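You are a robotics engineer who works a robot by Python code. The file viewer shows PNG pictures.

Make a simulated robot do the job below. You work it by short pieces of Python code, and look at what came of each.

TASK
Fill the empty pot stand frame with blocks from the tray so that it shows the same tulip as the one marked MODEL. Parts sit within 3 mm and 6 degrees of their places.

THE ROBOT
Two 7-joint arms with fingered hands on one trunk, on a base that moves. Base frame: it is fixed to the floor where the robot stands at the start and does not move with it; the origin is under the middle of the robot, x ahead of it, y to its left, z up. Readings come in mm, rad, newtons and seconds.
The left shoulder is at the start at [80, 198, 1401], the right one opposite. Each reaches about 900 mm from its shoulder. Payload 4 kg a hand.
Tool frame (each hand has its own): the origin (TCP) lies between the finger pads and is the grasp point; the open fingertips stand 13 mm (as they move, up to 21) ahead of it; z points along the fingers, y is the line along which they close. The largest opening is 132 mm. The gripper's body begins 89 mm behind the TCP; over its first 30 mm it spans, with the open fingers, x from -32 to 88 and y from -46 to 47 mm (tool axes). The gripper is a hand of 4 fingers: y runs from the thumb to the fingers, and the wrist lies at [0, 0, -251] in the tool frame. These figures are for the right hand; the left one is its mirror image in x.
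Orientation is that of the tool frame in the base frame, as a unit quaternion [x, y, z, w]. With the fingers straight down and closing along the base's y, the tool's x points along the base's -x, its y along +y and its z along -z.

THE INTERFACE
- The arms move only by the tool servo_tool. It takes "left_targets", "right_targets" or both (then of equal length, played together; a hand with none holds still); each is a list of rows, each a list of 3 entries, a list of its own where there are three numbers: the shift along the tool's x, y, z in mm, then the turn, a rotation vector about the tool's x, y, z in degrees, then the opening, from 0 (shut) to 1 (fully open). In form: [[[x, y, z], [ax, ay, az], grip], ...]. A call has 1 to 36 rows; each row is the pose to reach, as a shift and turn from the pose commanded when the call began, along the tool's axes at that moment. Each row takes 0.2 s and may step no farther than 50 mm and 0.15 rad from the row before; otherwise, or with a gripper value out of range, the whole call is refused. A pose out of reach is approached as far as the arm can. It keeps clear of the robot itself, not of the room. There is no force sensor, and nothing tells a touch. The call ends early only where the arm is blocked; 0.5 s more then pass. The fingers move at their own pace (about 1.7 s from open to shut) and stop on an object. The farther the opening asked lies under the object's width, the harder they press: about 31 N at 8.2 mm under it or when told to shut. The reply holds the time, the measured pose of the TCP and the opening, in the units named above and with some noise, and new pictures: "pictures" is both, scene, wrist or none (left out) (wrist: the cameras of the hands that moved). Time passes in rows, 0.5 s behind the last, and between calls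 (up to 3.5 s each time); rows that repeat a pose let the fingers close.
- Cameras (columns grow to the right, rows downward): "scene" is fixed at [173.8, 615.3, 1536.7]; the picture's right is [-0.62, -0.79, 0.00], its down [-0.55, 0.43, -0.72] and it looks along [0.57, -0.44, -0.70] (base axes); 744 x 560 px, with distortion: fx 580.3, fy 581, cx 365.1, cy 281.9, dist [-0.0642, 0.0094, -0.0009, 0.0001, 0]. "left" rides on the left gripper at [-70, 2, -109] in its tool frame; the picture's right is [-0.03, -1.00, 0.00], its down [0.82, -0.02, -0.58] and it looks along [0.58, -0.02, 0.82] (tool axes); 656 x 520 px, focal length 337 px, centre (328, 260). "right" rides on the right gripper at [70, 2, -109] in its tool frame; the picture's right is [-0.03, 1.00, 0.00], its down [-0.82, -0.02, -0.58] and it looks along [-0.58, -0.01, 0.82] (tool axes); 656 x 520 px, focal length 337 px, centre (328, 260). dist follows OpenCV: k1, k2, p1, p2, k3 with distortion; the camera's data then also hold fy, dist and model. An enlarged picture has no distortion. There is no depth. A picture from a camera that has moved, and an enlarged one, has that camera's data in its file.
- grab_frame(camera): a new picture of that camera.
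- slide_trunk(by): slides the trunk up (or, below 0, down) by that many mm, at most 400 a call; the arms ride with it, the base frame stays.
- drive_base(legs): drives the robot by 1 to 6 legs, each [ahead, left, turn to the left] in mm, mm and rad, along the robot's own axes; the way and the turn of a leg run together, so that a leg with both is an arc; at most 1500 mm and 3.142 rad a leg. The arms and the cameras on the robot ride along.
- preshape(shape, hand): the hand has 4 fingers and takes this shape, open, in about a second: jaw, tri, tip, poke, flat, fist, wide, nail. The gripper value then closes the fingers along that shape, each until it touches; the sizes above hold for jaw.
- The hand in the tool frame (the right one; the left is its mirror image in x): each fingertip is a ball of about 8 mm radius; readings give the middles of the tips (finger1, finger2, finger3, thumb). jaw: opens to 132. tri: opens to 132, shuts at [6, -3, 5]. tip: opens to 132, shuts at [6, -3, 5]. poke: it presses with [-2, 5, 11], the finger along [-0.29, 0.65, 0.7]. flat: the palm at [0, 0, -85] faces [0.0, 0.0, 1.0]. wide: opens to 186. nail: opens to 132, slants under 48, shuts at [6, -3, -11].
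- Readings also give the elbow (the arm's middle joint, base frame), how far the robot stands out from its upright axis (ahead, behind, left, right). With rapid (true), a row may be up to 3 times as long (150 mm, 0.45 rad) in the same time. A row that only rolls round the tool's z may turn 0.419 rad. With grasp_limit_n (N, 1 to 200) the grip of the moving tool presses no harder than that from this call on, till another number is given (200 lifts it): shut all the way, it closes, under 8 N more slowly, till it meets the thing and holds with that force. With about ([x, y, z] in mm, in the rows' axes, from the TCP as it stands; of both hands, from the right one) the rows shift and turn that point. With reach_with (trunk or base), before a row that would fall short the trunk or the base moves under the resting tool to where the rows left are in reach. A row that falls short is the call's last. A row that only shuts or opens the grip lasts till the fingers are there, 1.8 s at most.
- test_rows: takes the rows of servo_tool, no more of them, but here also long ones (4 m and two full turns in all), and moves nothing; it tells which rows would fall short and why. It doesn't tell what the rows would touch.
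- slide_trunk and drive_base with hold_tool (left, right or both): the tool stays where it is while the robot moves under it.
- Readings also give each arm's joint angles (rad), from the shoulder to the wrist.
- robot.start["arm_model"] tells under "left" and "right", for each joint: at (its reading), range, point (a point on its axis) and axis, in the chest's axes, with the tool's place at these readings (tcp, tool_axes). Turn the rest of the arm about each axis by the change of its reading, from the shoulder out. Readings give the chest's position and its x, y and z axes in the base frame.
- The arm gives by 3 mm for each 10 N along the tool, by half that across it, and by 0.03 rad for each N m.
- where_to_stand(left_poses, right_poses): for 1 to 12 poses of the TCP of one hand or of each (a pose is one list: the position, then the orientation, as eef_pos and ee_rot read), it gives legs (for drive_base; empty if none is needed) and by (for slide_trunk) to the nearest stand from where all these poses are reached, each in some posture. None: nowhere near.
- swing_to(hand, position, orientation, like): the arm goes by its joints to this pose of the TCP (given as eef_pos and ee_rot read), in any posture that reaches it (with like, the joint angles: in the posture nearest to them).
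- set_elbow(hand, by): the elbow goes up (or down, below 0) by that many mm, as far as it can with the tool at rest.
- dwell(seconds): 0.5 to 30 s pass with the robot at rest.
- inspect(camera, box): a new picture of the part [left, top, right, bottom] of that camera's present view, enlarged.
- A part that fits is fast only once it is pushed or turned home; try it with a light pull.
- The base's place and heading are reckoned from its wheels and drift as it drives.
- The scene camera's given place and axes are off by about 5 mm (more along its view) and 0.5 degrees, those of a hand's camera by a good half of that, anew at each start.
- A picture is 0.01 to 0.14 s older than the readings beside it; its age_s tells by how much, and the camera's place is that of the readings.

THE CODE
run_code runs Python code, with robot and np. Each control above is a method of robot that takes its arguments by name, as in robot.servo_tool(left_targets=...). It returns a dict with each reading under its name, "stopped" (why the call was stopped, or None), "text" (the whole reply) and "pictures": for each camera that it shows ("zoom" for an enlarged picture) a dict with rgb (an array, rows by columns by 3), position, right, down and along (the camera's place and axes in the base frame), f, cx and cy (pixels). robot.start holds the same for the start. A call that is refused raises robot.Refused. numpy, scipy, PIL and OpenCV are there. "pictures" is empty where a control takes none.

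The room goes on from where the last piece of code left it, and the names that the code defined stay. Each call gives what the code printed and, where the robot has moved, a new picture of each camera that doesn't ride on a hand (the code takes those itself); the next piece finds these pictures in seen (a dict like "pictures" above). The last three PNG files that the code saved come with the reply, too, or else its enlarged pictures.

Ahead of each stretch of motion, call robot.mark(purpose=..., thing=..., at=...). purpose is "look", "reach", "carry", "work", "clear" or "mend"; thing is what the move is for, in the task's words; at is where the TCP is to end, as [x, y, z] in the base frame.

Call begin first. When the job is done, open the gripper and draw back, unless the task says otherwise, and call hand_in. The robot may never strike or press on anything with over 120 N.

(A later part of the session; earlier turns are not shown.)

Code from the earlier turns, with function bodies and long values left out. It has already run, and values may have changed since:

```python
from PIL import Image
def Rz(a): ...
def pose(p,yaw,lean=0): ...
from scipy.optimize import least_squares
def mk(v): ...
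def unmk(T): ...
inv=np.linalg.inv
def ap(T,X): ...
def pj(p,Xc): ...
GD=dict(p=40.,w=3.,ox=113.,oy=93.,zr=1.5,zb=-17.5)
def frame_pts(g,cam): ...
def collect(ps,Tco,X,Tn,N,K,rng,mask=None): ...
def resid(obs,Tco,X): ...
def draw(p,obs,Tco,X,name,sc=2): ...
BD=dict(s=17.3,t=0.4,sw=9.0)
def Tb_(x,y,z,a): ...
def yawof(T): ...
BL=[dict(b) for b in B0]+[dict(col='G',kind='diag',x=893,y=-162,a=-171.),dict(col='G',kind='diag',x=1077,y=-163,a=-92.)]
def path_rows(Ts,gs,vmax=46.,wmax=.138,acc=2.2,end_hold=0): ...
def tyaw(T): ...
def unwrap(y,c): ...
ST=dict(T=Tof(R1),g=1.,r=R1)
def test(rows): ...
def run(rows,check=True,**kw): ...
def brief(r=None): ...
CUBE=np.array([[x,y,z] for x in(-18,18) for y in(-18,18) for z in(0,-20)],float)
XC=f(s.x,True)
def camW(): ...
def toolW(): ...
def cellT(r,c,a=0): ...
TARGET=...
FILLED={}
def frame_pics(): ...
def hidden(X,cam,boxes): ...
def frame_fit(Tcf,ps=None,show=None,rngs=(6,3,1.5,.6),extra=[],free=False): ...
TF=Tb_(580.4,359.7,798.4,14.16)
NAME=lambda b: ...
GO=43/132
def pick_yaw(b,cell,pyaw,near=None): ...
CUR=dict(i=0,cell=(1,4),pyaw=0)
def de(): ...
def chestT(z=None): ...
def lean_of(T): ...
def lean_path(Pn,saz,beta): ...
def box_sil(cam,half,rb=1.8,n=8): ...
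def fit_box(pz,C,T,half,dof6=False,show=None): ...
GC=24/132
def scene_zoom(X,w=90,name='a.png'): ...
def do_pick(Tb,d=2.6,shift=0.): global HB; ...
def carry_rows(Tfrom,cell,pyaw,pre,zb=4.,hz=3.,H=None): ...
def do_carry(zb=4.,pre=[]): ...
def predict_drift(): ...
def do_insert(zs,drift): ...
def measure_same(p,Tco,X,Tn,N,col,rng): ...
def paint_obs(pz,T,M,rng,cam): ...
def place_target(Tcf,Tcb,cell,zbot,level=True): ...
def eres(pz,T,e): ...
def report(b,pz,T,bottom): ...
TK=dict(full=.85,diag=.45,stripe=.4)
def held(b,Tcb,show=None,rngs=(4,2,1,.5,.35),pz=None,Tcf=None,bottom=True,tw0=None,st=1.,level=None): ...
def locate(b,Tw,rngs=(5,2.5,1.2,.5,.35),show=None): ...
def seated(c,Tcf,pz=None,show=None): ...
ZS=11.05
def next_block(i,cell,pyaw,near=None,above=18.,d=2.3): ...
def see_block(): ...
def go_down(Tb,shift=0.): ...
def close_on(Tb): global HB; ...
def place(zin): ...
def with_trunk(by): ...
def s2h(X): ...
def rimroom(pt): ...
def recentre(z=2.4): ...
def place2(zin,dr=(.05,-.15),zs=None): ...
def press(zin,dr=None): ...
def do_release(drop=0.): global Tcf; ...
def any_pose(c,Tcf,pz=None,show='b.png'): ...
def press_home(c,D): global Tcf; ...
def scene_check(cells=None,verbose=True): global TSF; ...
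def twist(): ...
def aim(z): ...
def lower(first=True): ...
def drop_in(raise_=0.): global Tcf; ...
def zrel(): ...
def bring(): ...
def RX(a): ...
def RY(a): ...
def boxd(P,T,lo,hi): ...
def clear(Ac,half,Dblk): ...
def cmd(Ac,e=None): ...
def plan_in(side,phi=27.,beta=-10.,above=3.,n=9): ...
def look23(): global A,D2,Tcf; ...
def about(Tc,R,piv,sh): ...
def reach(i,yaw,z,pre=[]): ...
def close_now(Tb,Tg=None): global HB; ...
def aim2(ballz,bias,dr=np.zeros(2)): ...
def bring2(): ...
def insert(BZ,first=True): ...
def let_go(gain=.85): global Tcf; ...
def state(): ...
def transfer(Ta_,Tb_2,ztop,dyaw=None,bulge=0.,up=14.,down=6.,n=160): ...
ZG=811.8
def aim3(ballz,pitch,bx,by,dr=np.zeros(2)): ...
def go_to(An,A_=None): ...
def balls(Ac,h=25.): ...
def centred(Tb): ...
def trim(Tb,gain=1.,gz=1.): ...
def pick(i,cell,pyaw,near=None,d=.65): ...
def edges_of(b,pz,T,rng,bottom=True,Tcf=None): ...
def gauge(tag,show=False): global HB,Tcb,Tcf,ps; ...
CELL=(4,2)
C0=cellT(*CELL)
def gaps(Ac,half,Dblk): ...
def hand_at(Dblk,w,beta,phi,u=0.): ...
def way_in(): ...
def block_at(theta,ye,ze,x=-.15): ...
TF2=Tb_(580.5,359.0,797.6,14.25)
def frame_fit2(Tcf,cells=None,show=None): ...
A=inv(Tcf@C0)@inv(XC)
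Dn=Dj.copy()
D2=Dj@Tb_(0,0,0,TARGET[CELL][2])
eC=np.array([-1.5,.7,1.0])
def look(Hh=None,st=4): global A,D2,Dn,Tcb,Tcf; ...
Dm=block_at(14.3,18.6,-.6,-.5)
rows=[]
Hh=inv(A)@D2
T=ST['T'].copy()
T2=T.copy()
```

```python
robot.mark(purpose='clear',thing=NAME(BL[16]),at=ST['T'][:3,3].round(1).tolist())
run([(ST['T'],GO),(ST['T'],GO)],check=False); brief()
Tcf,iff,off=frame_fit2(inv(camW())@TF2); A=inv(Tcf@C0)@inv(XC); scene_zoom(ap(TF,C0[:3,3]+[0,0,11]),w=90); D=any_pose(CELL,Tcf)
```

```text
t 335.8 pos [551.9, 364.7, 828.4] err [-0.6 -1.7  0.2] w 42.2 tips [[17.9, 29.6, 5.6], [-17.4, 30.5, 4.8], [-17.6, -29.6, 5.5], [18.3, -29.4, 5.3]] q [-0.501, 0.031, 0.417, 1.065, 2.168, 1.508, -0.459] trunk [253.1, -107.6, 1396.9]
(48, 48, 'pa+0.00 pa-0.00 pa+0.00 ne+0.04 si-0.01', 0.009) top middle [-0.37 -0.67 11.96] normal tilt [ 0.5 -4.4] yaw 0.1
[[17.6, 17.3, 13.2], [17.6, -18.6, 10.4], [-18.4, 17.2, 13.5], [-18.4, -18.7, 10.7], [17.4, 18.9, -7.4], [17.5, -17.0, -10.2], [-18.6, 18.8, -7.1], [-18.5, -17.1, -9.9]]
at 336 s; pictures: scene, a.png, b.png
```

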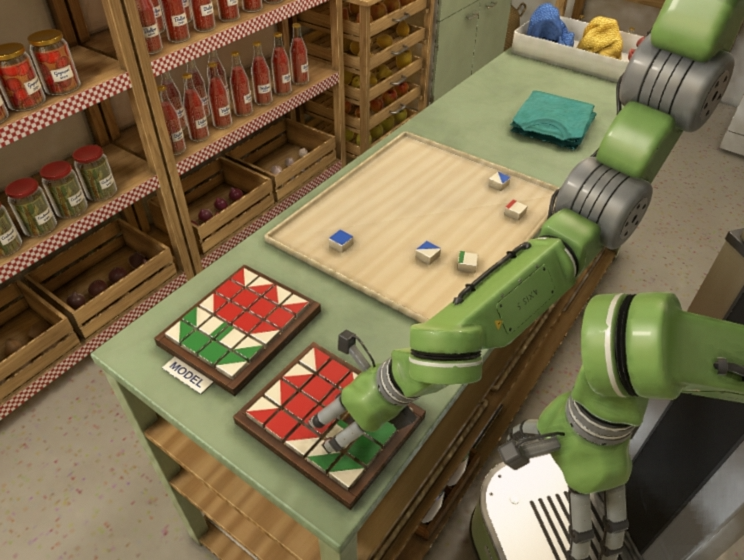

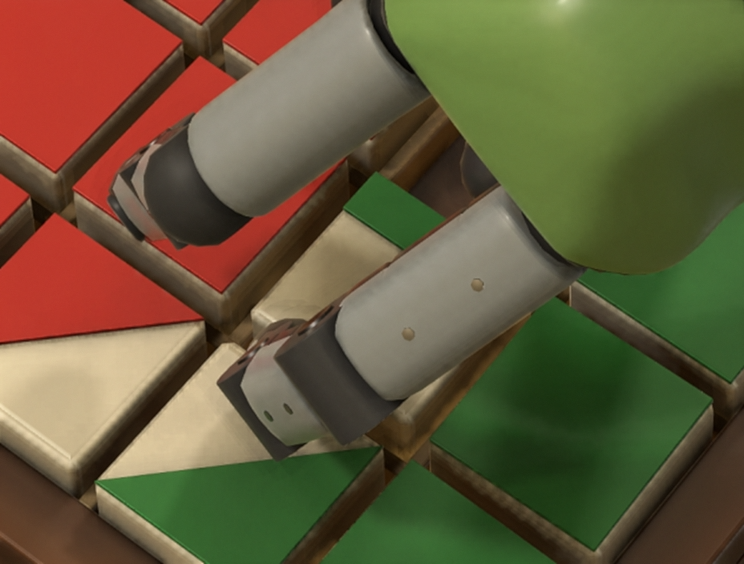

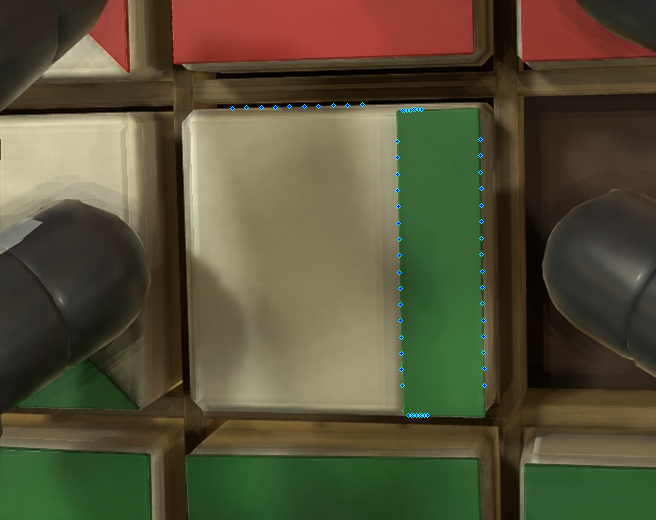

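```python
Tcf,i1,_=frame_fit(Tcf,rngs=(1.5,.6)); print(i1)
FID={}
for c in FILLED:
    col,kind,a=TARGET[c]; Tg_=Tcf@cellT(*c)@Tb_(0,0,ZS,a); uv=pj(ST['p'],ap(Tg_,CUBE))
    if uv.min()<2 or uv[:,0].max()>654 or uv[:,1].max()>518 or kind=='stripe': continue
    try:
        T,ib,_=held(dict(col=col,kind=kind),Tg_,bottom=False,st=.05,rngs=(1.4,.8,.5,.35))
    except Exception as e: continue
    Dd=inv(Tcf@cellT(*c))@T; print(c,kind,Dd[:3,3].round(2),round(unwrap(yawof(Dd)-a,0),2),ib[:2],ib[3])
    FID[c]=(Dd,ib)
def pinch_pose(X,z,yaw,lean):
    T=pose([0,0,0],yaw,lean); T[:3,3]=np.r_[X,z]-T[:3,:3]@[-18,0,5]; return T
for pyaw in(180,90):
    yaw=pick_yaw(BL[14],(4,3),pyaw); Tg=pinch_pose(BL[14]['X'],ZG-5,yaw,11); dy=yaw-unwrap(tyaw(ST['T']),150)
    for bul in(0,30,60):
        Ts,w,vm=transfer(ST['T'],Tg,855,dy,bul,up=24,down=12); rows=[(T,GO) for T,_ in path_rows(Ts,0,vmax=vm,acc=2.)]
        t=test(rows); print(pyaw,round(yaw),round(dy),bul,len(rows),t[:160])
        if t.startswith('every'): break
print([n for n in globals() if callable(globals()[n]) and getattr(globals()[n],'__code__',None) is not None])
```

```text
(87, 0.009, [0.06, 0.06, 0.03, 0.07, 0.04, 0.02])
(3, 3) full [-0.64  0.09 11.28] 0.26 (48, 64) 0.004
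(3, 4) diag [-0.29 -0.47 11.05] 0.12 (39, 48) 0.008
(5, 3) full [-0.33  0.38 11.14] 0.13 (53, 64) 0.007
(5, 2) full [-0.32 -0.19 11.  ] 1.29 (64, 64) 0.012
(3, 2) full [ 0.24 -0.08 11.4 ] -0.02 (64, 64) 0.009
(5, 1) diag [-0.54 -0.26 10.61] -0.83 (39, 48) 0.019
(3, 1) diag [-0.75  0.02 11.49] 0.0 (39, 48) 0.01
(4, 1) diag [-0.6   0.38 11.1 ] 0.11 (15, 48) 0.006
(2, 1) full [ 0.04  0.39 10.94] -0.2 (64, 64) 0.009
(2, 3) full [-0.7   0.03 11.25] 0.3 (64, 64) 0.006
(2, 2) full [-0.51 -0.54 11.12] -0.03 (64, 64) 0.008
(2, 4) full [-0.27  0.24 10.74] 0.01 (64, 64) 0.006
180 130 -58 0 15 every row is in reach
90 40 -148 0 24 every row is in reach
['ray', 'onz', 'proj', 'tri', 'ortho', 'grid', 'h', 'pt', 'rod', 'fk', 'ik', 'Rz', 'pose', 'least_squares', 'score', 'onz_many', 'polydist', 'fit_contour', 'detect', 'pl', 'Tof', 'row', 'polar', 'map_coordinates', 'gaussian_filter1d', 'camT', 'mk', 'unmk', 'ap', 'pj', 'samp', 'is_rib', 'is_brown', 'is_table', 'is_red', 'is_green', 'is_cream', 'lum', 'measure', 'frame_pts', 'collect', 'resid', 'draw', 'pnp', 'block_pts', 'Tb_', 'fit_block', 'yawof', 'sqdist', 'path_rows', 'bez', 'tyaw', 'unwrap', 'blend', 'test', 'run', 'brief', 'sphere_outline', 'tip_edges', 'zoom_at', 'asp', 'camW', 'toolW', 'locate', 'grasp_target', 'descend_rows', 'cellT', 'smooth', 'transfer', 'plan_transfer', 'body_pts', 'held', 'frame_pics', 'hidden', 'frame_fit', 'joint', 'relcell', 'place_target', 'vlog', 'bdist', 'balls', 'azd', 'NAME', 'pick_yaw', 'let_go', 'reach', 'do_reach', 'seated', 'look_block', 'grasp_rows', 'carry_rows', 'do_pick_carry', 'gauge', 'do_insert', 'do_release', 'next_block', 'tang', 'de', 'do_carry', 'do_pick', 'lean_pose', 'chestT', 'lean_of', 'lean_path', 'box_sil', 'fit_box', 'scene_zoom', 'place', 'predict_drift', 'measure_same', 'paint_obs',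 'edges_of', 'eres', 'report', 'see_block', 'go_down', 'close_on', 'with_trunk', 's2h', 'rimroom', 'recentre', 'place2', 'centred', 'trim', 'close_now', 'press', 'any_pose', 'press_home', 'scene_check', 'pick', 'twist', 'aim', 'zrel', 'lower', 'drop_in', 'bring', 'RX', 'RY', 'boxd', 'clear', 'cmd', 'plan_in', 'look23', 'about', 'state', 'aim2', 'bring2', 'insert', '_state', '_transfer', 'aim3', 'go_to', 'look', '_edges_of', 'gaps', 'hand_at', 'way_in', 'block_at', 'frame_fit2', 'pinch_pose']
at 336 s; pictures: scene, 1286_zoom.png, 1287_zoom.png, 1288_zoom.png
```

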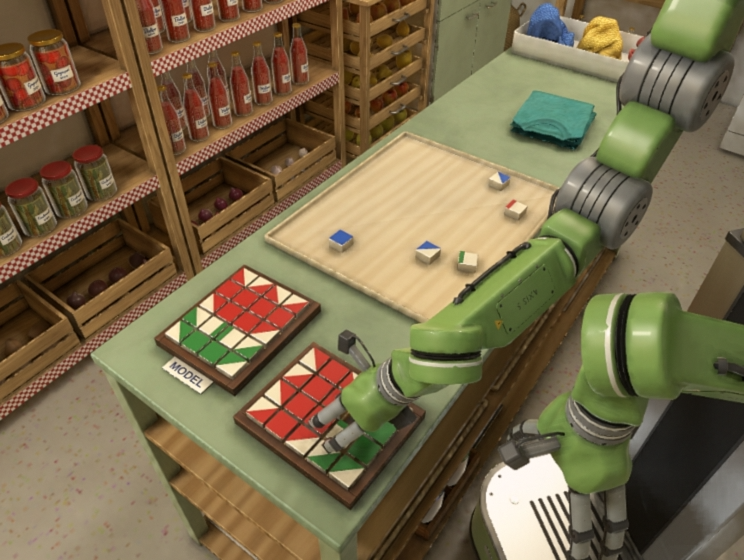

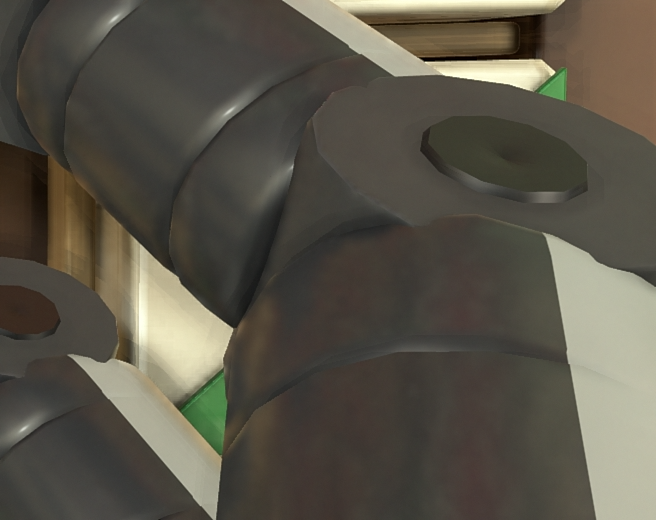

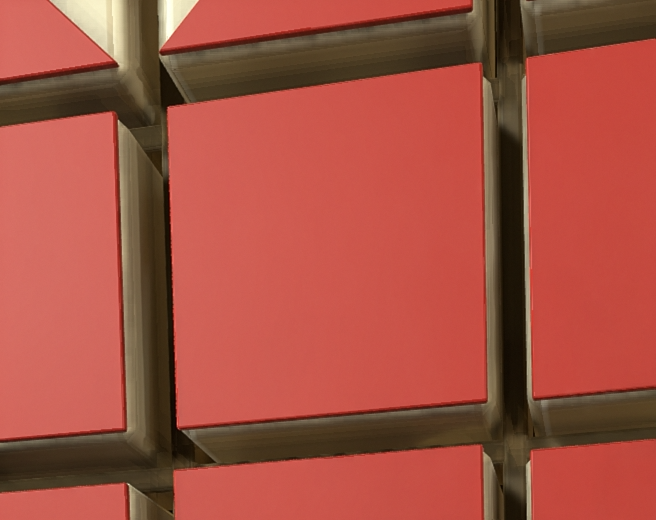

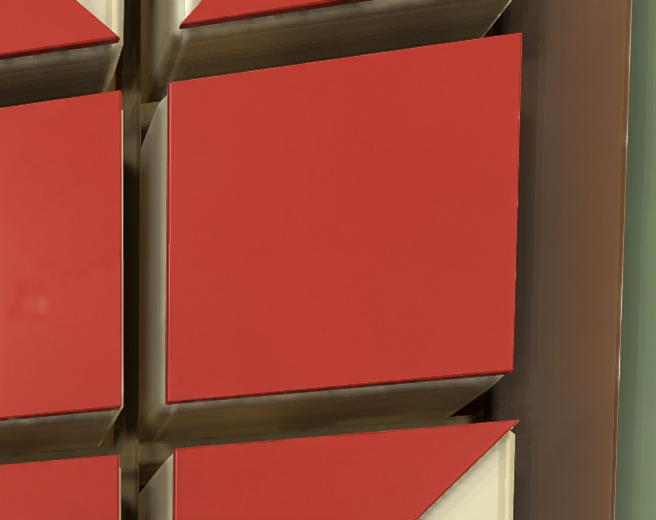

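```python
camF=inv(Tcf)[:3,3]; FX={}
for c,(Dd,ib) in FID.items():
    if TARGET[c][1]!='full': continue
    Pw=ap(cellT(*c),Dd[:3,3]); Pw=Pw+(Pw-camF)*(11.15-Pw[2])/(Pw-camF)[2]
    FX[c]=Tb_(Pw[0]+.1,Pw[1],11.15,unwrap(yawof(Dd)*4,0)/4)
print({c:(T[:2,3]-cellT(*c)[:2,3]).round(2).tolist() for c,T in FX.items()})
m=np.array([-18.,0,5]); WP=-1.5; PL=10.5
CUR.update(i=14,cell=(4,3),pyaw=180,d=0)
b=BL[14]; yaw=pick_yaw(b,(4,3),180); Tg=pinch_pose(b['X']+[-.7,3.],806.8+1.3+WP+5.,yaw,PL); dy=yaw-unwrap(tyaw(ST['T']),150)
Ts,w,vm=transfer(ST['T'],Tg,853,dy,0,up=20,down=12); rows=[(T,GO) for T,_ in path_rows(Ts,0,vmax=vm,acc=2.)]
for T,_ in rows[:6]:
    An=inv(C0)@inv(TF)@T; An[:3,3]+=eC; print(An[:3,3].round(0),gaps(An,29.3,Tb_(0,0,11.05,0)).min(0))
print('tips',ap(Tg,[[sx*18,sy*32,14] for sx in(-1,1) for sy in(1,-1)]).round(0).tolist())
```

```text
{(3, 3): [-0.52, 0.08], (5, 3): [-0.23, 0.38], (5, 2): [-0.15, -0.22], (3, 2): [0.38, -0.02], (2, 1): [0.05, 0.29], (2, 3): [-0.55, 0.02], (2, 2): [-0.42, -0.55], (2, 4): [-0.35, 0.38]}
[13. -6. 36.] [ 6.5 11.8  7.2]
[13. -6. 50.] [18.9 22.6 16.2]
[ 16. -34.  55.] [14.8 25.7 26.3]
[ 20. -78.  56.] [16.6 41.5 34.6]
[  24. -122.   56.] [26.4 43.7 70.3]
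[  29. -167.   56.] [ 39.9  76.4 106.3]
tips [[670.0, -68.0, 803.0], [719.0, -27.0, 803.0], [693.0, -95.0, 809.0], [742.0, -54.0, 809.0]]
at 336 s; pictures: none, as the robot has not moved
```

```python
room=[round(float(rimroom(p_[:2])),1) for p_ in ap(Tg,[[sx*18,sy*33,14] for sx in(-1,1) for sy in(1,-1)])]; print(room); assert min(room)>6
robot.mark(purpose='reach',thing=NAME(b),at=(Tg[:3,3]-[0,0,5]).round(1).tolist())
run(rows); brief()
SE=[.12,.55]
def block_pts(kind,col,cam,g=None,n=12):
    g=g or BD; s=g['s']
    poly={'full':[[s,s],[-s,s],[-s,-s],[s,-s]],'diag':[[s,s],[-s,s],[s,-s]],'stripe':[[s,s],[s-g['sw'],s],[s-g['sw'],-s],[s,-s]]}[kind]
    poly=np.c_[poly,np.zeros(len(poly))]; X=[];Tn=[];N=[]
    for i in range(len(poly)):
        a,b=poly[i],poly[(i+1)%len(poly)]; L=np.linalg.norm(b-a); t=(b-a)/L; nn=np.array([t[1],-t[0],0])
        near=(cam-a)@nn>0
        for f in (np.linspace(.1,.9,n) if L>15 else np.linspace(.15,.85,n//2)):
            X.append(a+(b-a)*f-[0,0,g['t']*near]);Tn.append(t);N.append(nn)
    return np.array(X),np.array(Tn),np.array(N),np.array([col]*len(X))
def see14():
    Tb,n,N,e=locate(b,Tb_(*b['X'],806.8,b['A']),show='b.png'); Tt=toolW()
    dy=(yawof(Tb)-tyaw(Tt)+45)%90-45; dp=Tb[:3,3]+[0,0,WP]-ap(Tt,m)
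    print('pinch in block axes',(Rz(-tyaw(Tt))@-dp+[0,0,WP]).round(2),'turn',round(dy,2),n,N,e,'block',unmk(Tb)[[0,1,2,5]].round(1))
    assert n>=.7*N and e<.05; return Tb,dp,dy
Tb,dp,dy=see14()
```

```text
[31.7, 91.9, 46.3, 106.5]
t 339.5 pos [703.7, -59.1, 819.8] err [-0.8 -0.2  0. ] w 42.1 tips [[17.9, 29.6, 5.6], [-17.4, 30.5, 4.8], [-17.6, -29.6, 5.5], [18.3, -29.4, 5.3]] q [0.721, -0.675, 0.63, 1.651, 2.356, 1.894, -0.874] trunk [251.8, -108.6, 1393.8]
pinch in block axes [ 1.97 -0.47  5.13] turn -0.81 48 48 0.007 block [693.1 -48.4 806.7  38.8]
at 340 s; pictures: scene, b.png
```

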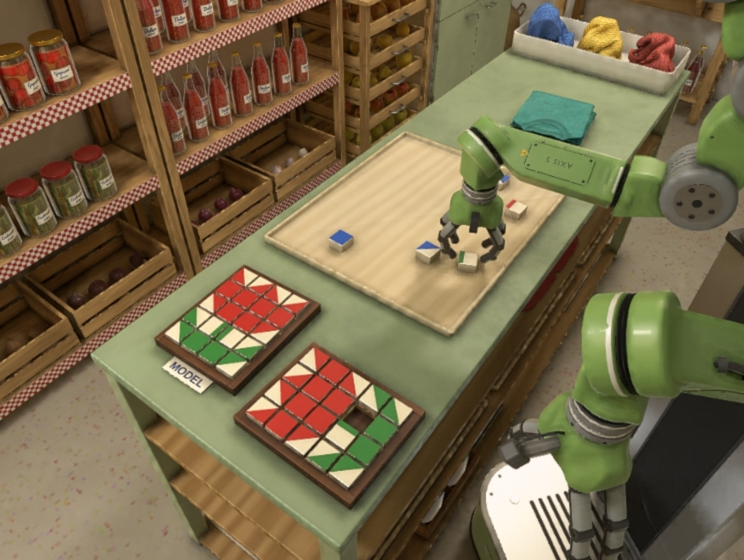

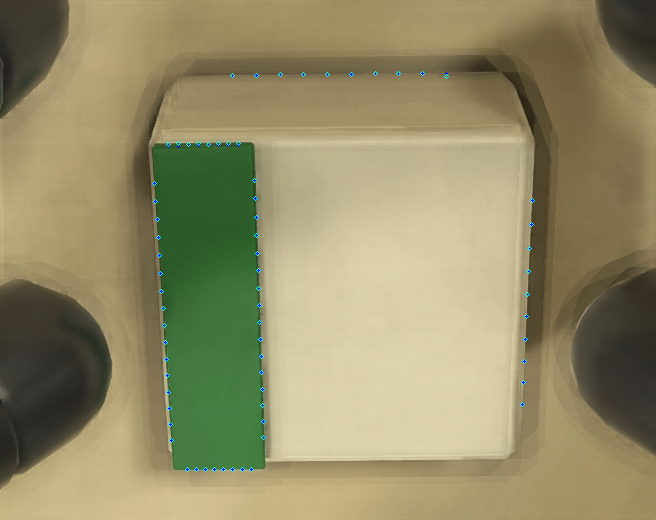

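```python
scene_check()
def trim14(dp,dy,g=1.):
    T=ST['T'].copy(); c=ap(T,m); M=np.eye(4); M[:3,:3]=Rz(dy); M[:3,3]=c-Rz(dy)@c+dp*g
    run([(M@T,GO)]*1,check=False); return see14()
Tb,dp,dy=trim14(dp,dy)
```

```text
(1, 1) ([-0.39, 0.21], 0.1, 48, 48, 0.04)
(1, 2) ([0.05, 0.34], -0.5, 48, 48, 0.02)
(1, 3) ([-0.01, 0.25], -0.4, 48, 48, 0.05)
(1, 4) ([0.26, -0.56], 0.0, 48, 48, 0.02)
(2, 1) ([-0.04, 0.56], -0.2, 64, 64, 0.04)
(2, 2) ([-0.44, -0.43], 0.0, 64, 64, 0.04)
(2, 3) ([-0.5, 0.15], 0.3, 64, 64, 0.05)
(2, 4) ([-0.41, 0.41], 0.0, 64, 64, 0.04)
(3, 1) ([-0.7, 0.62], -0.0, 48, 48, 0.02)
(3, 2) ([0.26, 0.16], -0.0, 64, 64, 0.03)
(3, 3) ([-0.64, 0.24], 0.3, 64, 64, 0.03)
(3, 4) ([-0.45, -0.31], 0.1, 47, 48, 0.02)
(4, 1) ([-0.93, 0.9], 0.1, 48, 48, 0.03)
(4, 2) ([-0.65, -0.39], 0.1, 48, 48, 0.03)
(4, 4) ([-0.55, 0.28], -0.1, 48, 48, 0.01)
(5, 1) ([-0.76, -0.06], -0.7, 48, 48, 0.02)
(5, 2) ([-0.62, 0.02], 1.2, 64, 64, 0.01)
(5, 3) ([-0.71, 0.46], 0.1, 64, 64, 0.02)
(5, 4) ([-0.22, 0.12], -0.6, 48, 48, 0.02)
frame by the scene camera [ 5.8926e+02  3.5845e+02  7.9152e+02  0.0000e+00 -8.0000e-02  1.4680e+01] (179, 0.029)
pinch in block axes [ 0.26 -0.35 -0.99] turn -0.48 48 48 0.006 block [693.3 -48.8 806.7  38.6]
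at 340 s; pictures: scene, a.png, b.png
```

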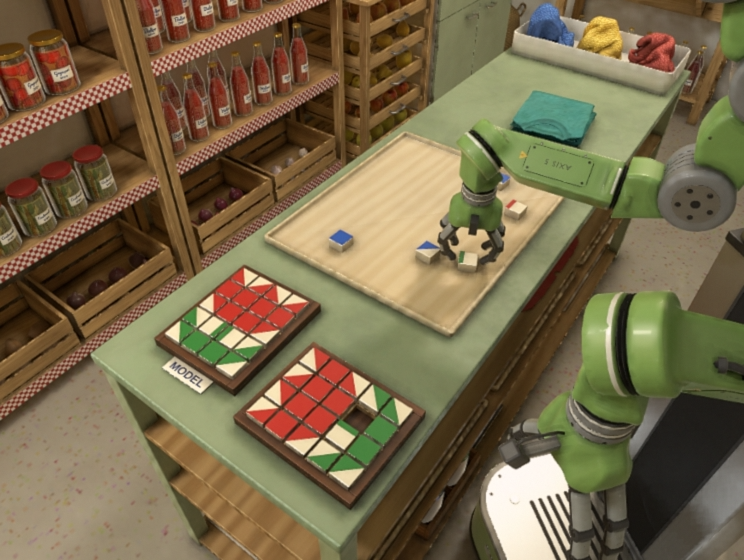

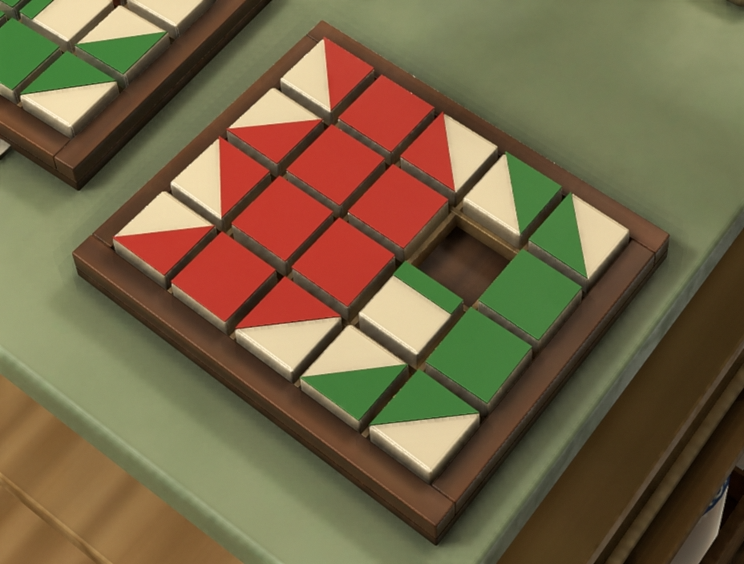

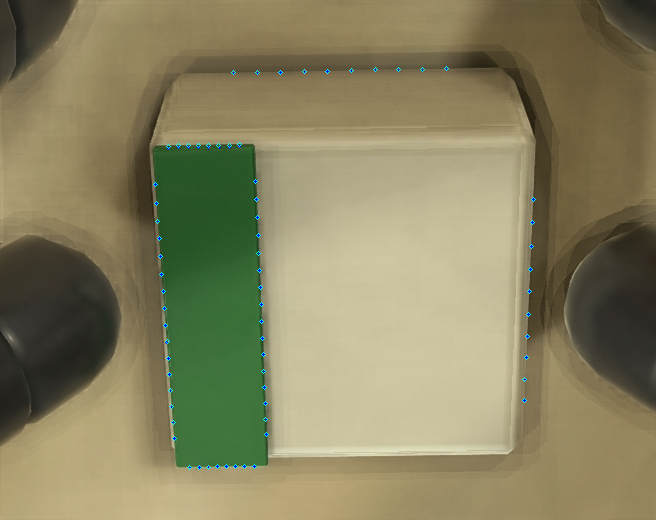

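```python
T=ST['T'].copy(); T[2,3]-=.35; HB=inv(toolW())@Tb; HB[:3,3]-=HB[:3,2]*-.6
run([(T,GO),(T,GC),(T,GC)],check=False,grasp_limit_n=5); brief()
H0=HB.copy(); Tcb,ib,pz=held(b,inv(XC)@HB,'b.png',st=.5,rngs=(2,1.4,.8,.5,.35)); HB=XC@Tcb
print(ib,'change',unmk(inv(H0)@HB).round(2),'tips in block',ap(inv(HB),[[-18,24,5],[-18,-24,5]]).round(2).tolist())
print('tilt in world',np.degrees((toolW()@HB)[:2,2]).round(2))
```

```text
t 345.5 pos [704.5, -62.8, 814.0] err [-0.7 -1.9  1.2] w 28.7 tips [[18.0, 16.4, 3.0], [-18.1, 24.3, 5.0], [-17.8, -24.6, 5.4], [17.7, -17.4, 3.2]] q [0.73, -0.663, 0.614, 1.637, 2.367, 1.869, -0.859] trunk [251.9, -108.6, 1393.8]
(44, 48, 'ne+0.03 ne-0.10 pa-0.01 pa+0.01 bo-0.00 si+0.04', 0.008) change [ 0.05  0.4   0.86  0.46 -0.15  0.23] tips in block [[-23.71, -0.22, -2.22], [24.29, -0.08, -2.68]]
tilt in world [ 0.11 -0.43]
at 346 s; pictures: scene, b.png
```

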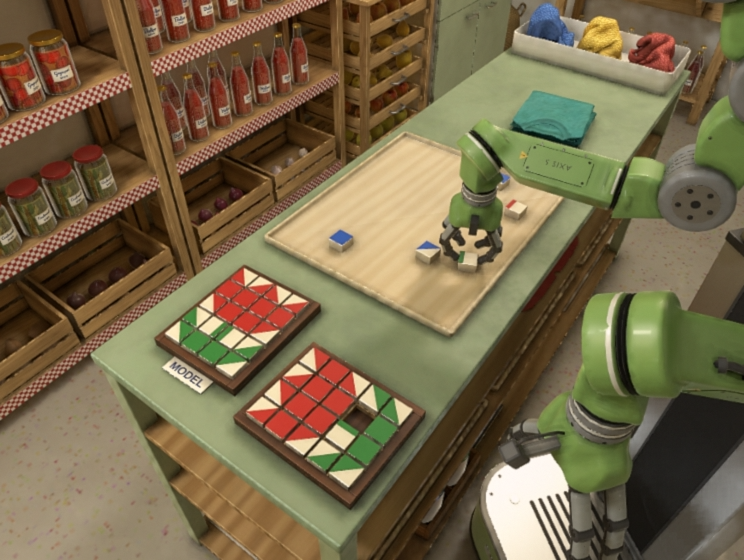

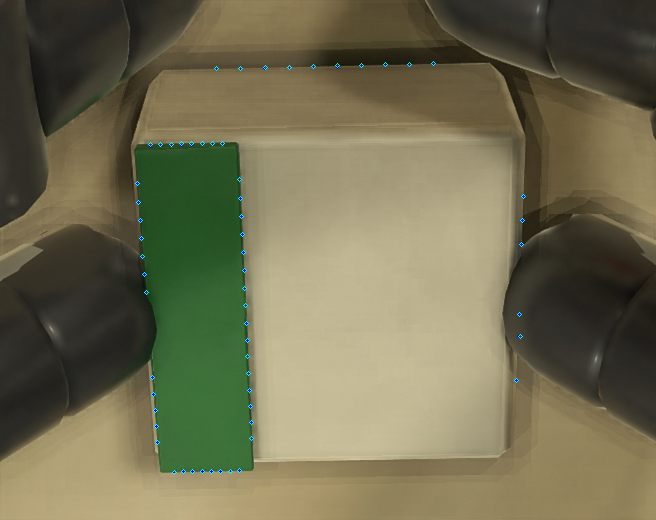

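```python
CELL=(4,3); C0=cellT(*CELL); AL=7.5; aT=TARGET[CELL][2]; BL[14]['gone']=True
def hand_for(ballz,xh=-17.82,y=0.,al=None):
    """tool pose in cell axes: block tipped by al, its high bottom edge at xh, the pinch at height ballz"""
    Bn=np.eye(4); Bn[:3,:3]=RY(AL if al is None else al); Bn[:3,3]=np.array([xh,y,0])-Bn[:3,:3]@[-18,0,-20.6]
    An=Bn@Tb_(0,0,0,aT)@inv(HB); An[2,3]+=ballz-ap(An,[[-18,24,5],[-18,-24,5]])[:,2].min(); return An
An=hand_for(23.6); Tg=cmd(An,np.array([-1.2,.4,.3])); print('yaw',tyaw(Tg),balls(An).round(1).tolist())
dy=unwrap(tyaw(Tg),150)-unwrap(tyaw(ST['T']),150)
for bul in(0,15,30,45,60):
    Ts,w,vm=transfer(ST['T'],Tg,850,dy,bul,up=18,down=14); rows=[(T,GC) for T,_ in path_rows(Ts,0,vmax=vm*.85,acc=2.4)]
    t=test(rows)
    if t.startswith('every'): break
print(bul,len(rows),dy,t[:100]); assert t.startswith('every')
robot.mark(purpose='carry',thing=NAME(b),at=(Tg[:3,3]-[0,0,2.5]).round(1).tolist())
run(rows,check=False); brief()
def frame_fit3(Tcf,show=None):
    ps=frame_pics(); T=Tcf.copy()
    boxes=[(cellT(*c)[:3,3]+[-19.3,-19.3,-10],cellT(*c)[:3,3]+[19.3,19.3,10.5]) for c in FILLED]+[(C0[:3,3]+[-19,-19,2],C0[:3,3]+[19,19,25])]
    for rng in (3,1.5,.8,.5):
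        cam=inv(T)[:3,3]; M=frame_pts(GD,cam); vis=~hidden(M[0],cam,boxes)&(ap(T,M[0])[:,2]>30)
        obs=collect(ps,T,*M,min(rng,1.),vis) if rng<1 else []; ob=[]
        for c,Cc in FX.items():
            BD['t']=TK['full']; Mb=block_pts('full',TARGET[c][0],ap(inv(Cc),cam),n=8); X=ap(Cc,Mb[0]); R_=Cc[:3,:3]
            o=collect(ps,T,X,Mb[1]@R_.T,Mb[2]@R_.T,Mb[3],min(rng,2.))
            if o: ob.append((o,X))
        def f(v):
            D_=T@mk(v[:6]); r=[resid(obs,D_,M[0])] if obs else []
            r+=[resid(o,D_,X+np.r_[v[6+2*k:8+2*k],0]) for k,(o,X) in enumerate(ob)]
            return np.concatenate(r+[v[6:]*1.,v[:6]*[.003,.003,.003,.3,.3,.003]])
        s=least_squares(f,np.zeros(6+2*len(ob)),loss='cauchy',f_scale=max(.1,rng/6)); T=T@mk(s.x[:6])
    J=s.jac; sd=np.sqrt(np.diag(np.linalg.pinv(J.T@J)))[:6]*.1
    if show: Image.fromarray(np.vstack([np.hstack([draw(ps[i+j],obs+[q for o,X in ob for q in o],T,M[0][vis],None,1) for j in (0,1)]) for i in (0,2)])).save(show)
    return T,(len(s.fun),round(float(np.median(np.abs(s.fun))),3),sd.round(2).tolist()),s.x[6:].round(2)
def gauge14(show=None):
    global Tcf,Tcb,HB,A,Dn
    Tcf,iff,off=frame_fit3(inv(camW())@TF2,show); A=inv(Tcf@C0)@inv(XC)
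    Tcb,ib,pz=held(b,inv(XC)@HB,'b.png',Tcf=Tcf,st=.8,rngs=(2,1.4,.8,.5,.35)); HB=XC@Tcb; Dn=inv(Tcf@C0)@Tcb@Tb_(0,0,0,-aT)
    cs=ap(Dn,[[x,y,-20.6] for x in(18,-18) for y in(18,-18)])
    print('frame',unmk(camW()@Tcf)[[0,1,2,5]].round(1),iff,'marks off',np.abs(off).max(),ib)
    print('tilt',np.degrees(Dn[:2,2]).round(2),'yaw',round(yawof(Dn),2),'low',cs[:2].round(2).tolist(),'high',cs[2:].round(2).tolist())
    print('tips',balls(A,24).round(1).tolist(),'in block',ap(inv(Dn),balls(A,24)[:2]).round(2).tolist(),'e',((C0@A)[:3,3]-(inv(TF)@ST['T'])[:3,3]).round(2)); return cs
cs=gauge14('c.png')
```

```text
yaw -165.5657278505511 [[2.6, -24.7, 24.0], [2.4, 25.3, 23.6], [38.6, -24.5, 26.2], [38.4, 25.5, 25.8]]
0 17 65.52634761601499 every row is in reach
t 349.2 pos [567.1, 335.8, 828.3] err [-0.2  0.   0.3] w 28.7 tips [[18.0, 16.4, 3.0], [-18.1, 24.3, 5.0], [-17.8, -24.6, 5.4], [17.7, -17.4, 3.2]] q [-0.237, 0.157, 0.473, 0.96, 2.464, 1.918, -1.059] trunk [253.2, -108.0, 1390.5]
frame [581.7 358.9 797.7  14.2] (300, 0.02, [0.05, 0.03, 0.03, 0.03, 0.03, 0.02]) marks off 0.07 (44, 48, 'ne-0.00 ne+0.03 sa-0.02 pa+0.00 bo-0.03 si+0.03', 0.012)
tilt [7.4  0.09] yaw -0.2 low [[17.74, 18.07, 3.68], [17.63, -17.93, 3.75]] high [[-17.95, 18.2, 8.33], [-18.07, -17.8, 8.4]]
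tips [[2.2, -23.6, 24.3], [2.1, 24.4, 23.6], [38.1, -23.5, 26.3], [38.0, 24.5, 25.7]] in block [[0.06, -23.75, -2.21], [-0.14, 24.25, -2.82]] e [-1.58  0.52  0.38]
at 349 s; pictures: scene, c.png, b.png
```

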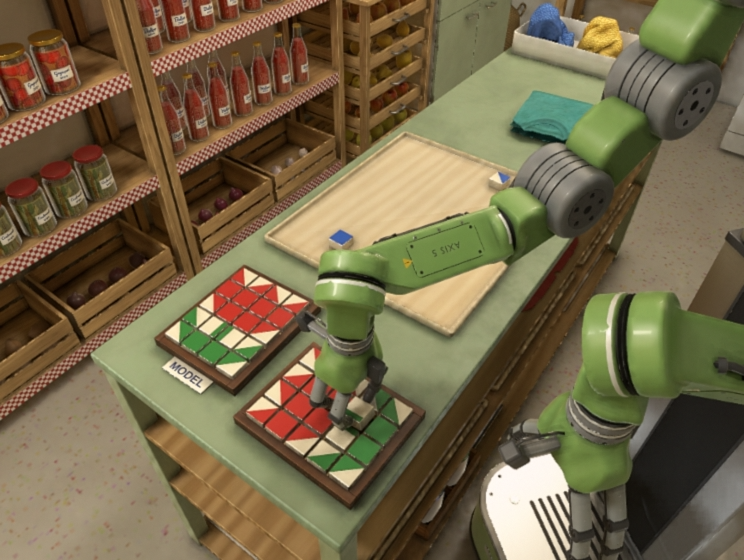

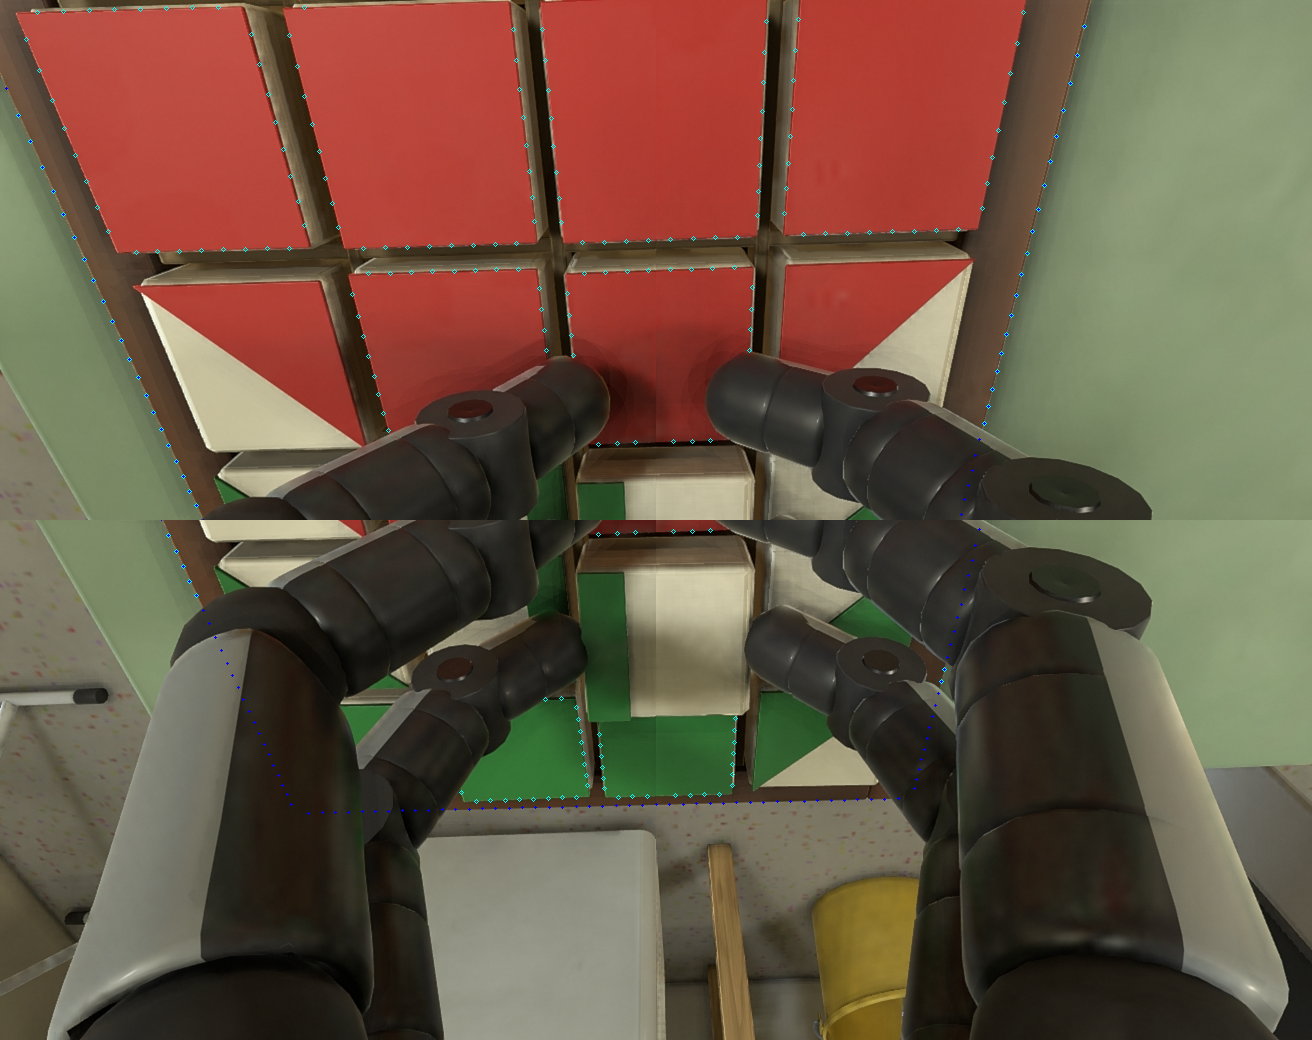

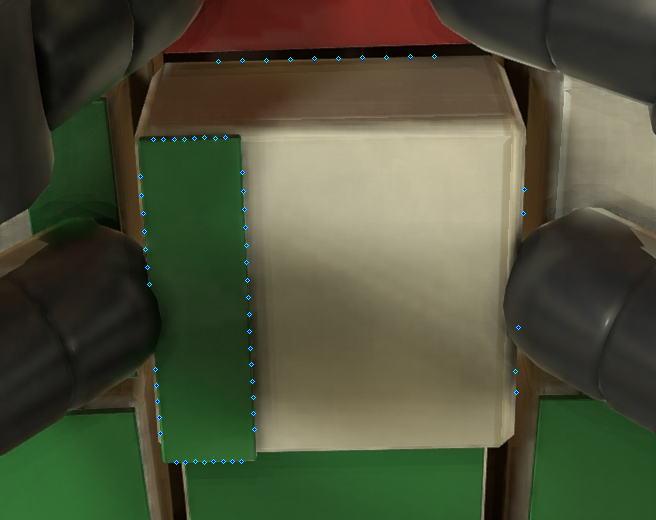

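```python
T=ST['T'].copy(); T[:3,3]+=TF[:3,:3]@np.array([-.05,.15,-2.5]); Th=T.copy(); Th[2,3]+=.9
run([(Th,GC),(T,GC)],check=False,grasp_limit_n=2.5); brief(); cs=gauge14()
```

```text
t 350.1 pos [566.4, 336.9, 825.4] err [-0.8  1.  -0.1] w 29.9 tips [[18.6, 18.7, 3.7], [-17.7, 25.4, 5.0], [-17.8, -24.6, 5.4], [18.3, -19.4, 4.8]] q [-0.237, 0.161, 0.466, 0.958, 2.47, 1.908, -1.052] trunk [253.0, -107.7, 1390.5]
frame [581.7 357.9 798.5  14.3] (288, 0.021, [0.05, 0.03, 0.02, 0.03, 0.03, 0.02]) marks off 0.09 (45, 48, 'ne+0.00 ne-0.00 sa-0.00 pa+0.00 si+0.00', 0.013)
tilt [ 7.37 -0.03] yaw -0.19 low [[17.44, 18.42, 0.33], [17.32, -17.58, 0.33]] high [[-18.26, 18.54, 4.96], [-18.38, -17.46, 4.95]]
tips [[1.9, -23.2, 21.2], [1.8, 24.8, 20.6], [37.8, -23.1, 23.2], [37.7, 24.9, 22.6]] in block [[0.03, -23.69, -1.89], [-0.15, 24.31, -2.54]] e [-1.83  0.73 -0.2 ]
at 350 s; pictures: scene, b.png
```

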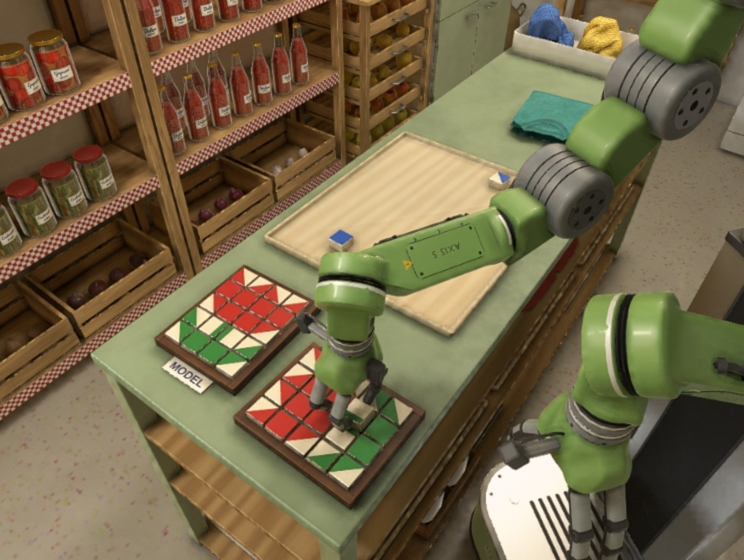

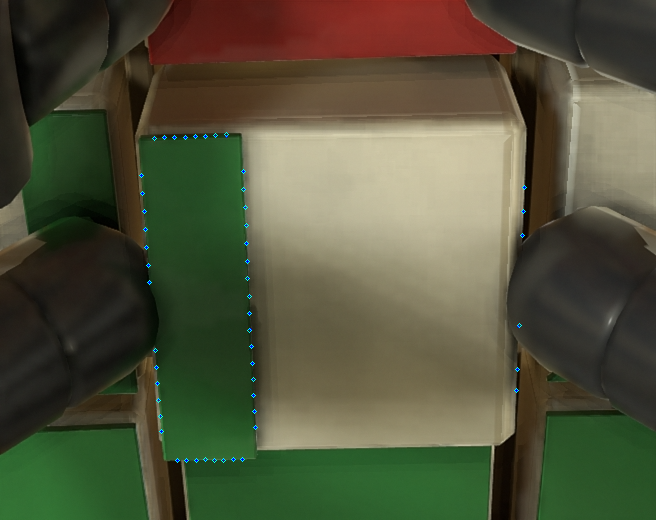

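```python
T=ST['T'].copy(); T[:3,3]+=TF[:3,:3]@np.array([.42,-.38,.25])
run([(T,GC)],check=False); brief(); cs=gauge14()
```

```text
t 350.5 pos [566.7, 335.4, 826.2] err [-1.  -0.2  0.5] w 30.2 tips [[18.6, 18.7, 3.7], [-17.7, 25.4, 5.0], [-17.8, -24.6, 5.4], [18.3, -19.4, 4.8]] q [-0.236, 0.157, 0.468, 0.96, 2.47, 1.909, -1.054] trunk [253.0, -107.7, 1390.5]
frame [581.6 358.  798.4  14.3] (292, 0.018, [0.05, 0.03, 0.03, 0.03, 0.04, 0.02]) marks off 0.1 (46, 48, 'ne-0.01 ne-0.01 sa-0.00 pa+0.00 si+0.01', 0.019)
tilt [7.48 0.1 ] yaw -0.2 low [[17.43, 17.76, 0.37], [17.32, -18.24, 0.45]] high [[-18.26, 17.88, 5.07], [-18.38, -18.12, 5.14]]
tips [[2.0, -23.9, 21.5], [1.9, 24.1, 20.9], [38.0, -23.8, 23.5], [37.9, 24.2, 22.9]] in block [[0.13, -23.73, -1.75], [-0.06, 24.27, -2.3]] e [-2.1   0.45 -0.17]
at 353 s; pictures: scene, b.png
```

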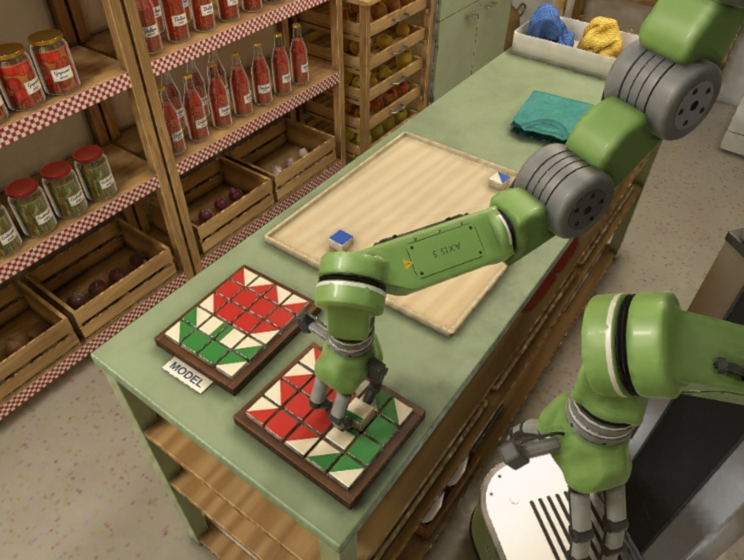

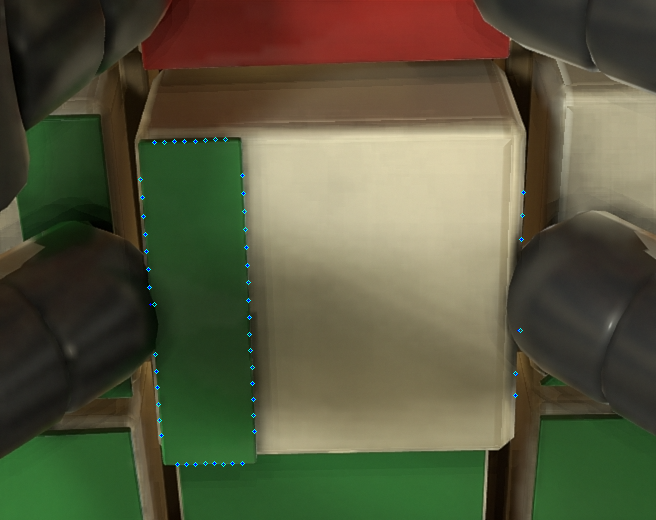

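```python
T=ST['T'].copy(); T[:3,3]+=TF[:3,:3]@np.array([.42,.1,0])
run([(T,GC)],check=False); brief(); cs=gauge14()
```

```text
t 355.0 pos [566.8, 335.4, 826.2] err [-1.3 -0.4  0.5] w 30.2 tips [[18.6, 18.7, 3.7], [-17.7, 25.4, 5.0], [-17.8, -24.6, 5.4], [18.3, -19.4, 4.8]] q [-0.236, 0.157, 0.468, 0.96, 2.47, 1.909, -1.054] trunk [253.0, -107.7, 1390.5]
frame [580.7 358.9 797.8  14.3] (292, 0.02, [0.05, 0.03, 0.03, 0.03, 0.03, 0.02]) marks off 0.09 (46, 48, 'ne-0.00 ne+0.00 sa+0.00 pa+0.00 si+0.00', 0.02)
tilt [7.53 0.2 ] yaw -0.19 low [[17.38, 17.75, 0.31], [17.29, -18.25, 0.45]] high [[-18.3, 17.87, 5.04], [-18.4, -18.13, 5.19]]
tips [[2.0, -23.9, 21.5], [2.0, 24.1, 20.8], [38.0, -23.8, 23.5], [37.9, 24.2, 22.9]] in block [[0.14, -23.73, -1.78], [-0.02, 24.26, -2.25]] e [-2.51  0.36 -0.17]
at 357 s; pictures: scene, b.png
```

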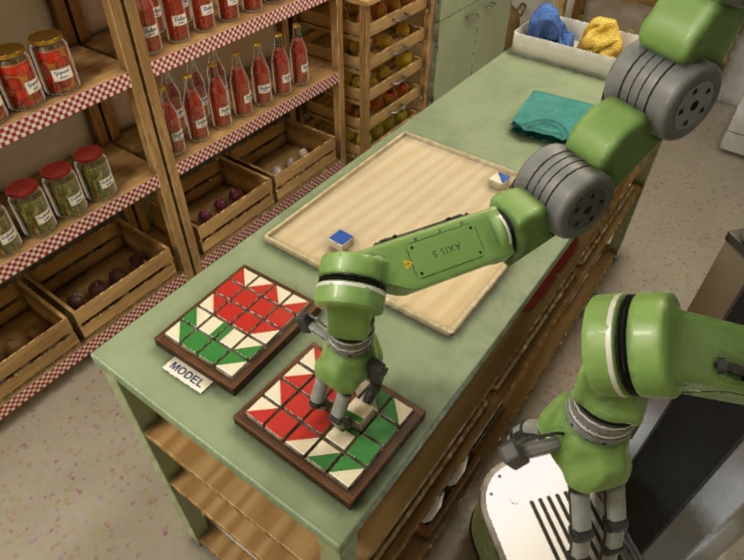

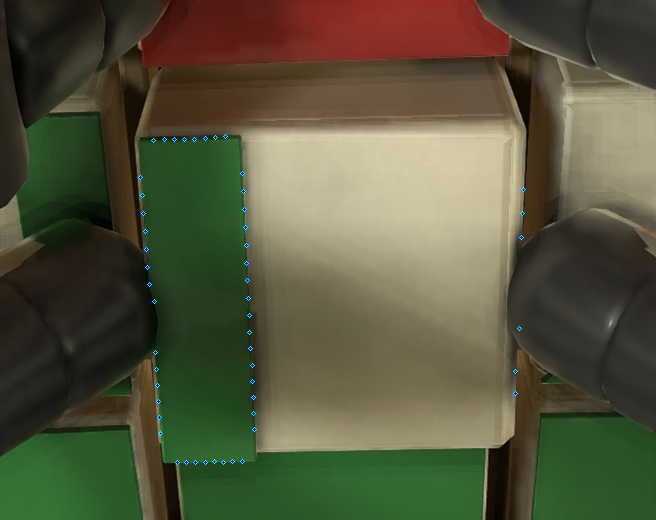

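```python
T=ST['T'].copy(); T[:3,3]+=TF[:3,:3]@np.array([0,-.15,.05]); rows=[]
for h_ in(2.,.9,0):
    Th=T.copy(); Th[2,3]+=h_; rows.append((Th,GC))
run(rows,check=False); brief(); cs=gauge14()
```

```text
t 359.7 pos [568.1, 335.6, 826.2] err [ 0.  -0.1  0.4] w 30.2 tips [[18.6, 18.7, 3.7], [-17.7, 25.4, 5.0], [-17.8, -24.6, 5.4], [18.3, -19.4, 4.8]] q [-0.236, 0.159, 0.468, 0.958, 2.468, 1.911, -1.056] trunk [253.0, -107.7, 1390.5]
frame [581.7 360.  797.6  14.2] (308, 0.025, [0.05, 0.03, 0.03, 0.04, 0.04, 0.03]) marks off 0.11 (46, 48, 'ne+0.01 ne-0.02 sa-0.01 pa+0.00 si+0.01', 0.011)
tilt [ 7.45 -0.18] yaw -0.25 low [[18.19, 18.17, 0.99], [18.02, -17.83, 0.9]] high [[-17.51, 18.33, 5.67], [-17.68, -17.67, 5.58]]
tips [[2.7, -23.5, 22.0], [2.6, 24.5, 21.3], [38.6, -23.4, 24.0], [38.5, 24.5, 23.3]] in block [[0.08, -23.72, -1.68], [-0.13, 24.27, -2.48]] e [-1.86  0.83  0.25]
at 362 s; pictures: scene, b.png
```

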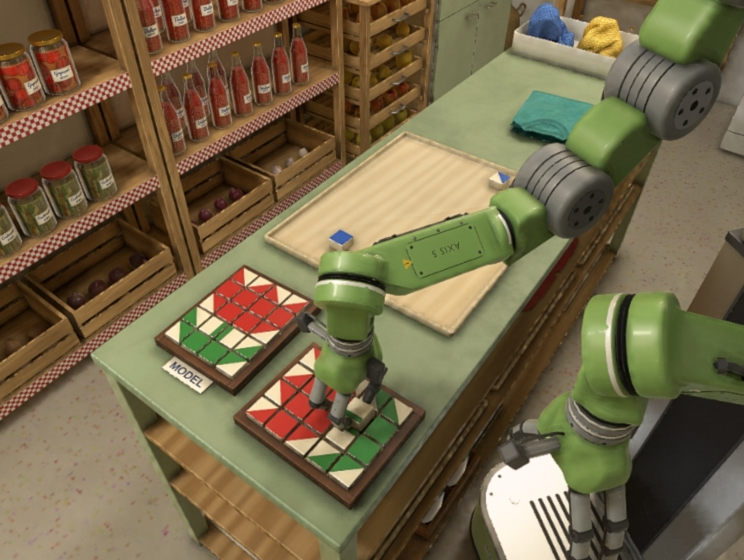

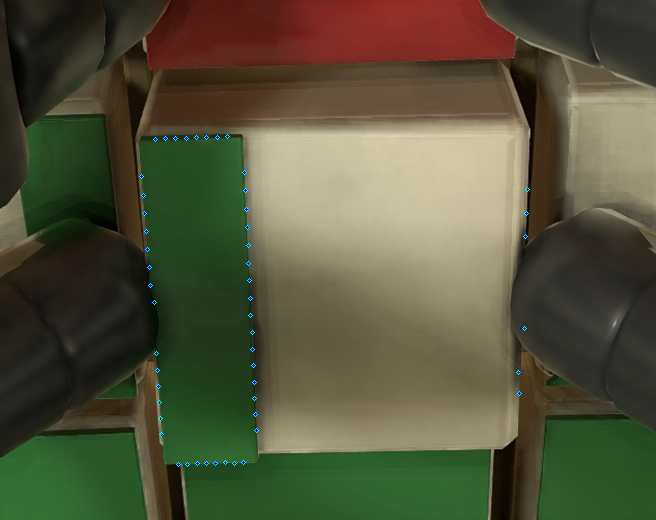

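```python
robot.mark(purpose='clear',thing=NAME(b),at=ST['T'][:3,3].round(1).tolist())
run([(ST['T'],GO),(ST['T'],GO)],check=False); brief(); FILLED[CELL]=14
Tcf,iff,off=frame_fit3(inv(camW())@TF2); A=inv(Tcf@C0)@inv(XC); scene_zoom(ap(TF,C0[:3,3]+[0,0,11]),w=90); D=any_pose(CELL,Tcf)
```

```text
t 362.5 pos [568.0, 335.7, 826.3] err [-0.1 -0.   0.5] w 42.9 tips [[17.9, 29.3, 4.8], [-17.6, 29.2, 4.9], [-18.5, -30.3, 4.9], [18.3, -29.0, 4.9]] q [-0.236, 0.159, 0.468, 0.958, 2.468, 1.911, -1.056] trunk [253.0, -107.7, 1390.5]
(48, 48, 'ne+0.04 ne-0.01 pa-0.00 pa+0.00 si+0.00', 0.011) top middle [-0.65  0.08 10.96] normal tilt [-0.  -0.7] yaw -0.0
[[17.4, 18.1, 11.2], [17.3, -17.9, 10.7], [-18.6, 18.1, 11.2], [-18.7, -17.9, 10.7], [17.4, 18.3, -9.5], [17.4, -17.7, -10.0], [-18.6, 18.4, -9.5], [-18.6, -17.6, -10.0]]
at 363 s; pictures: scene, a.png, b.png
```

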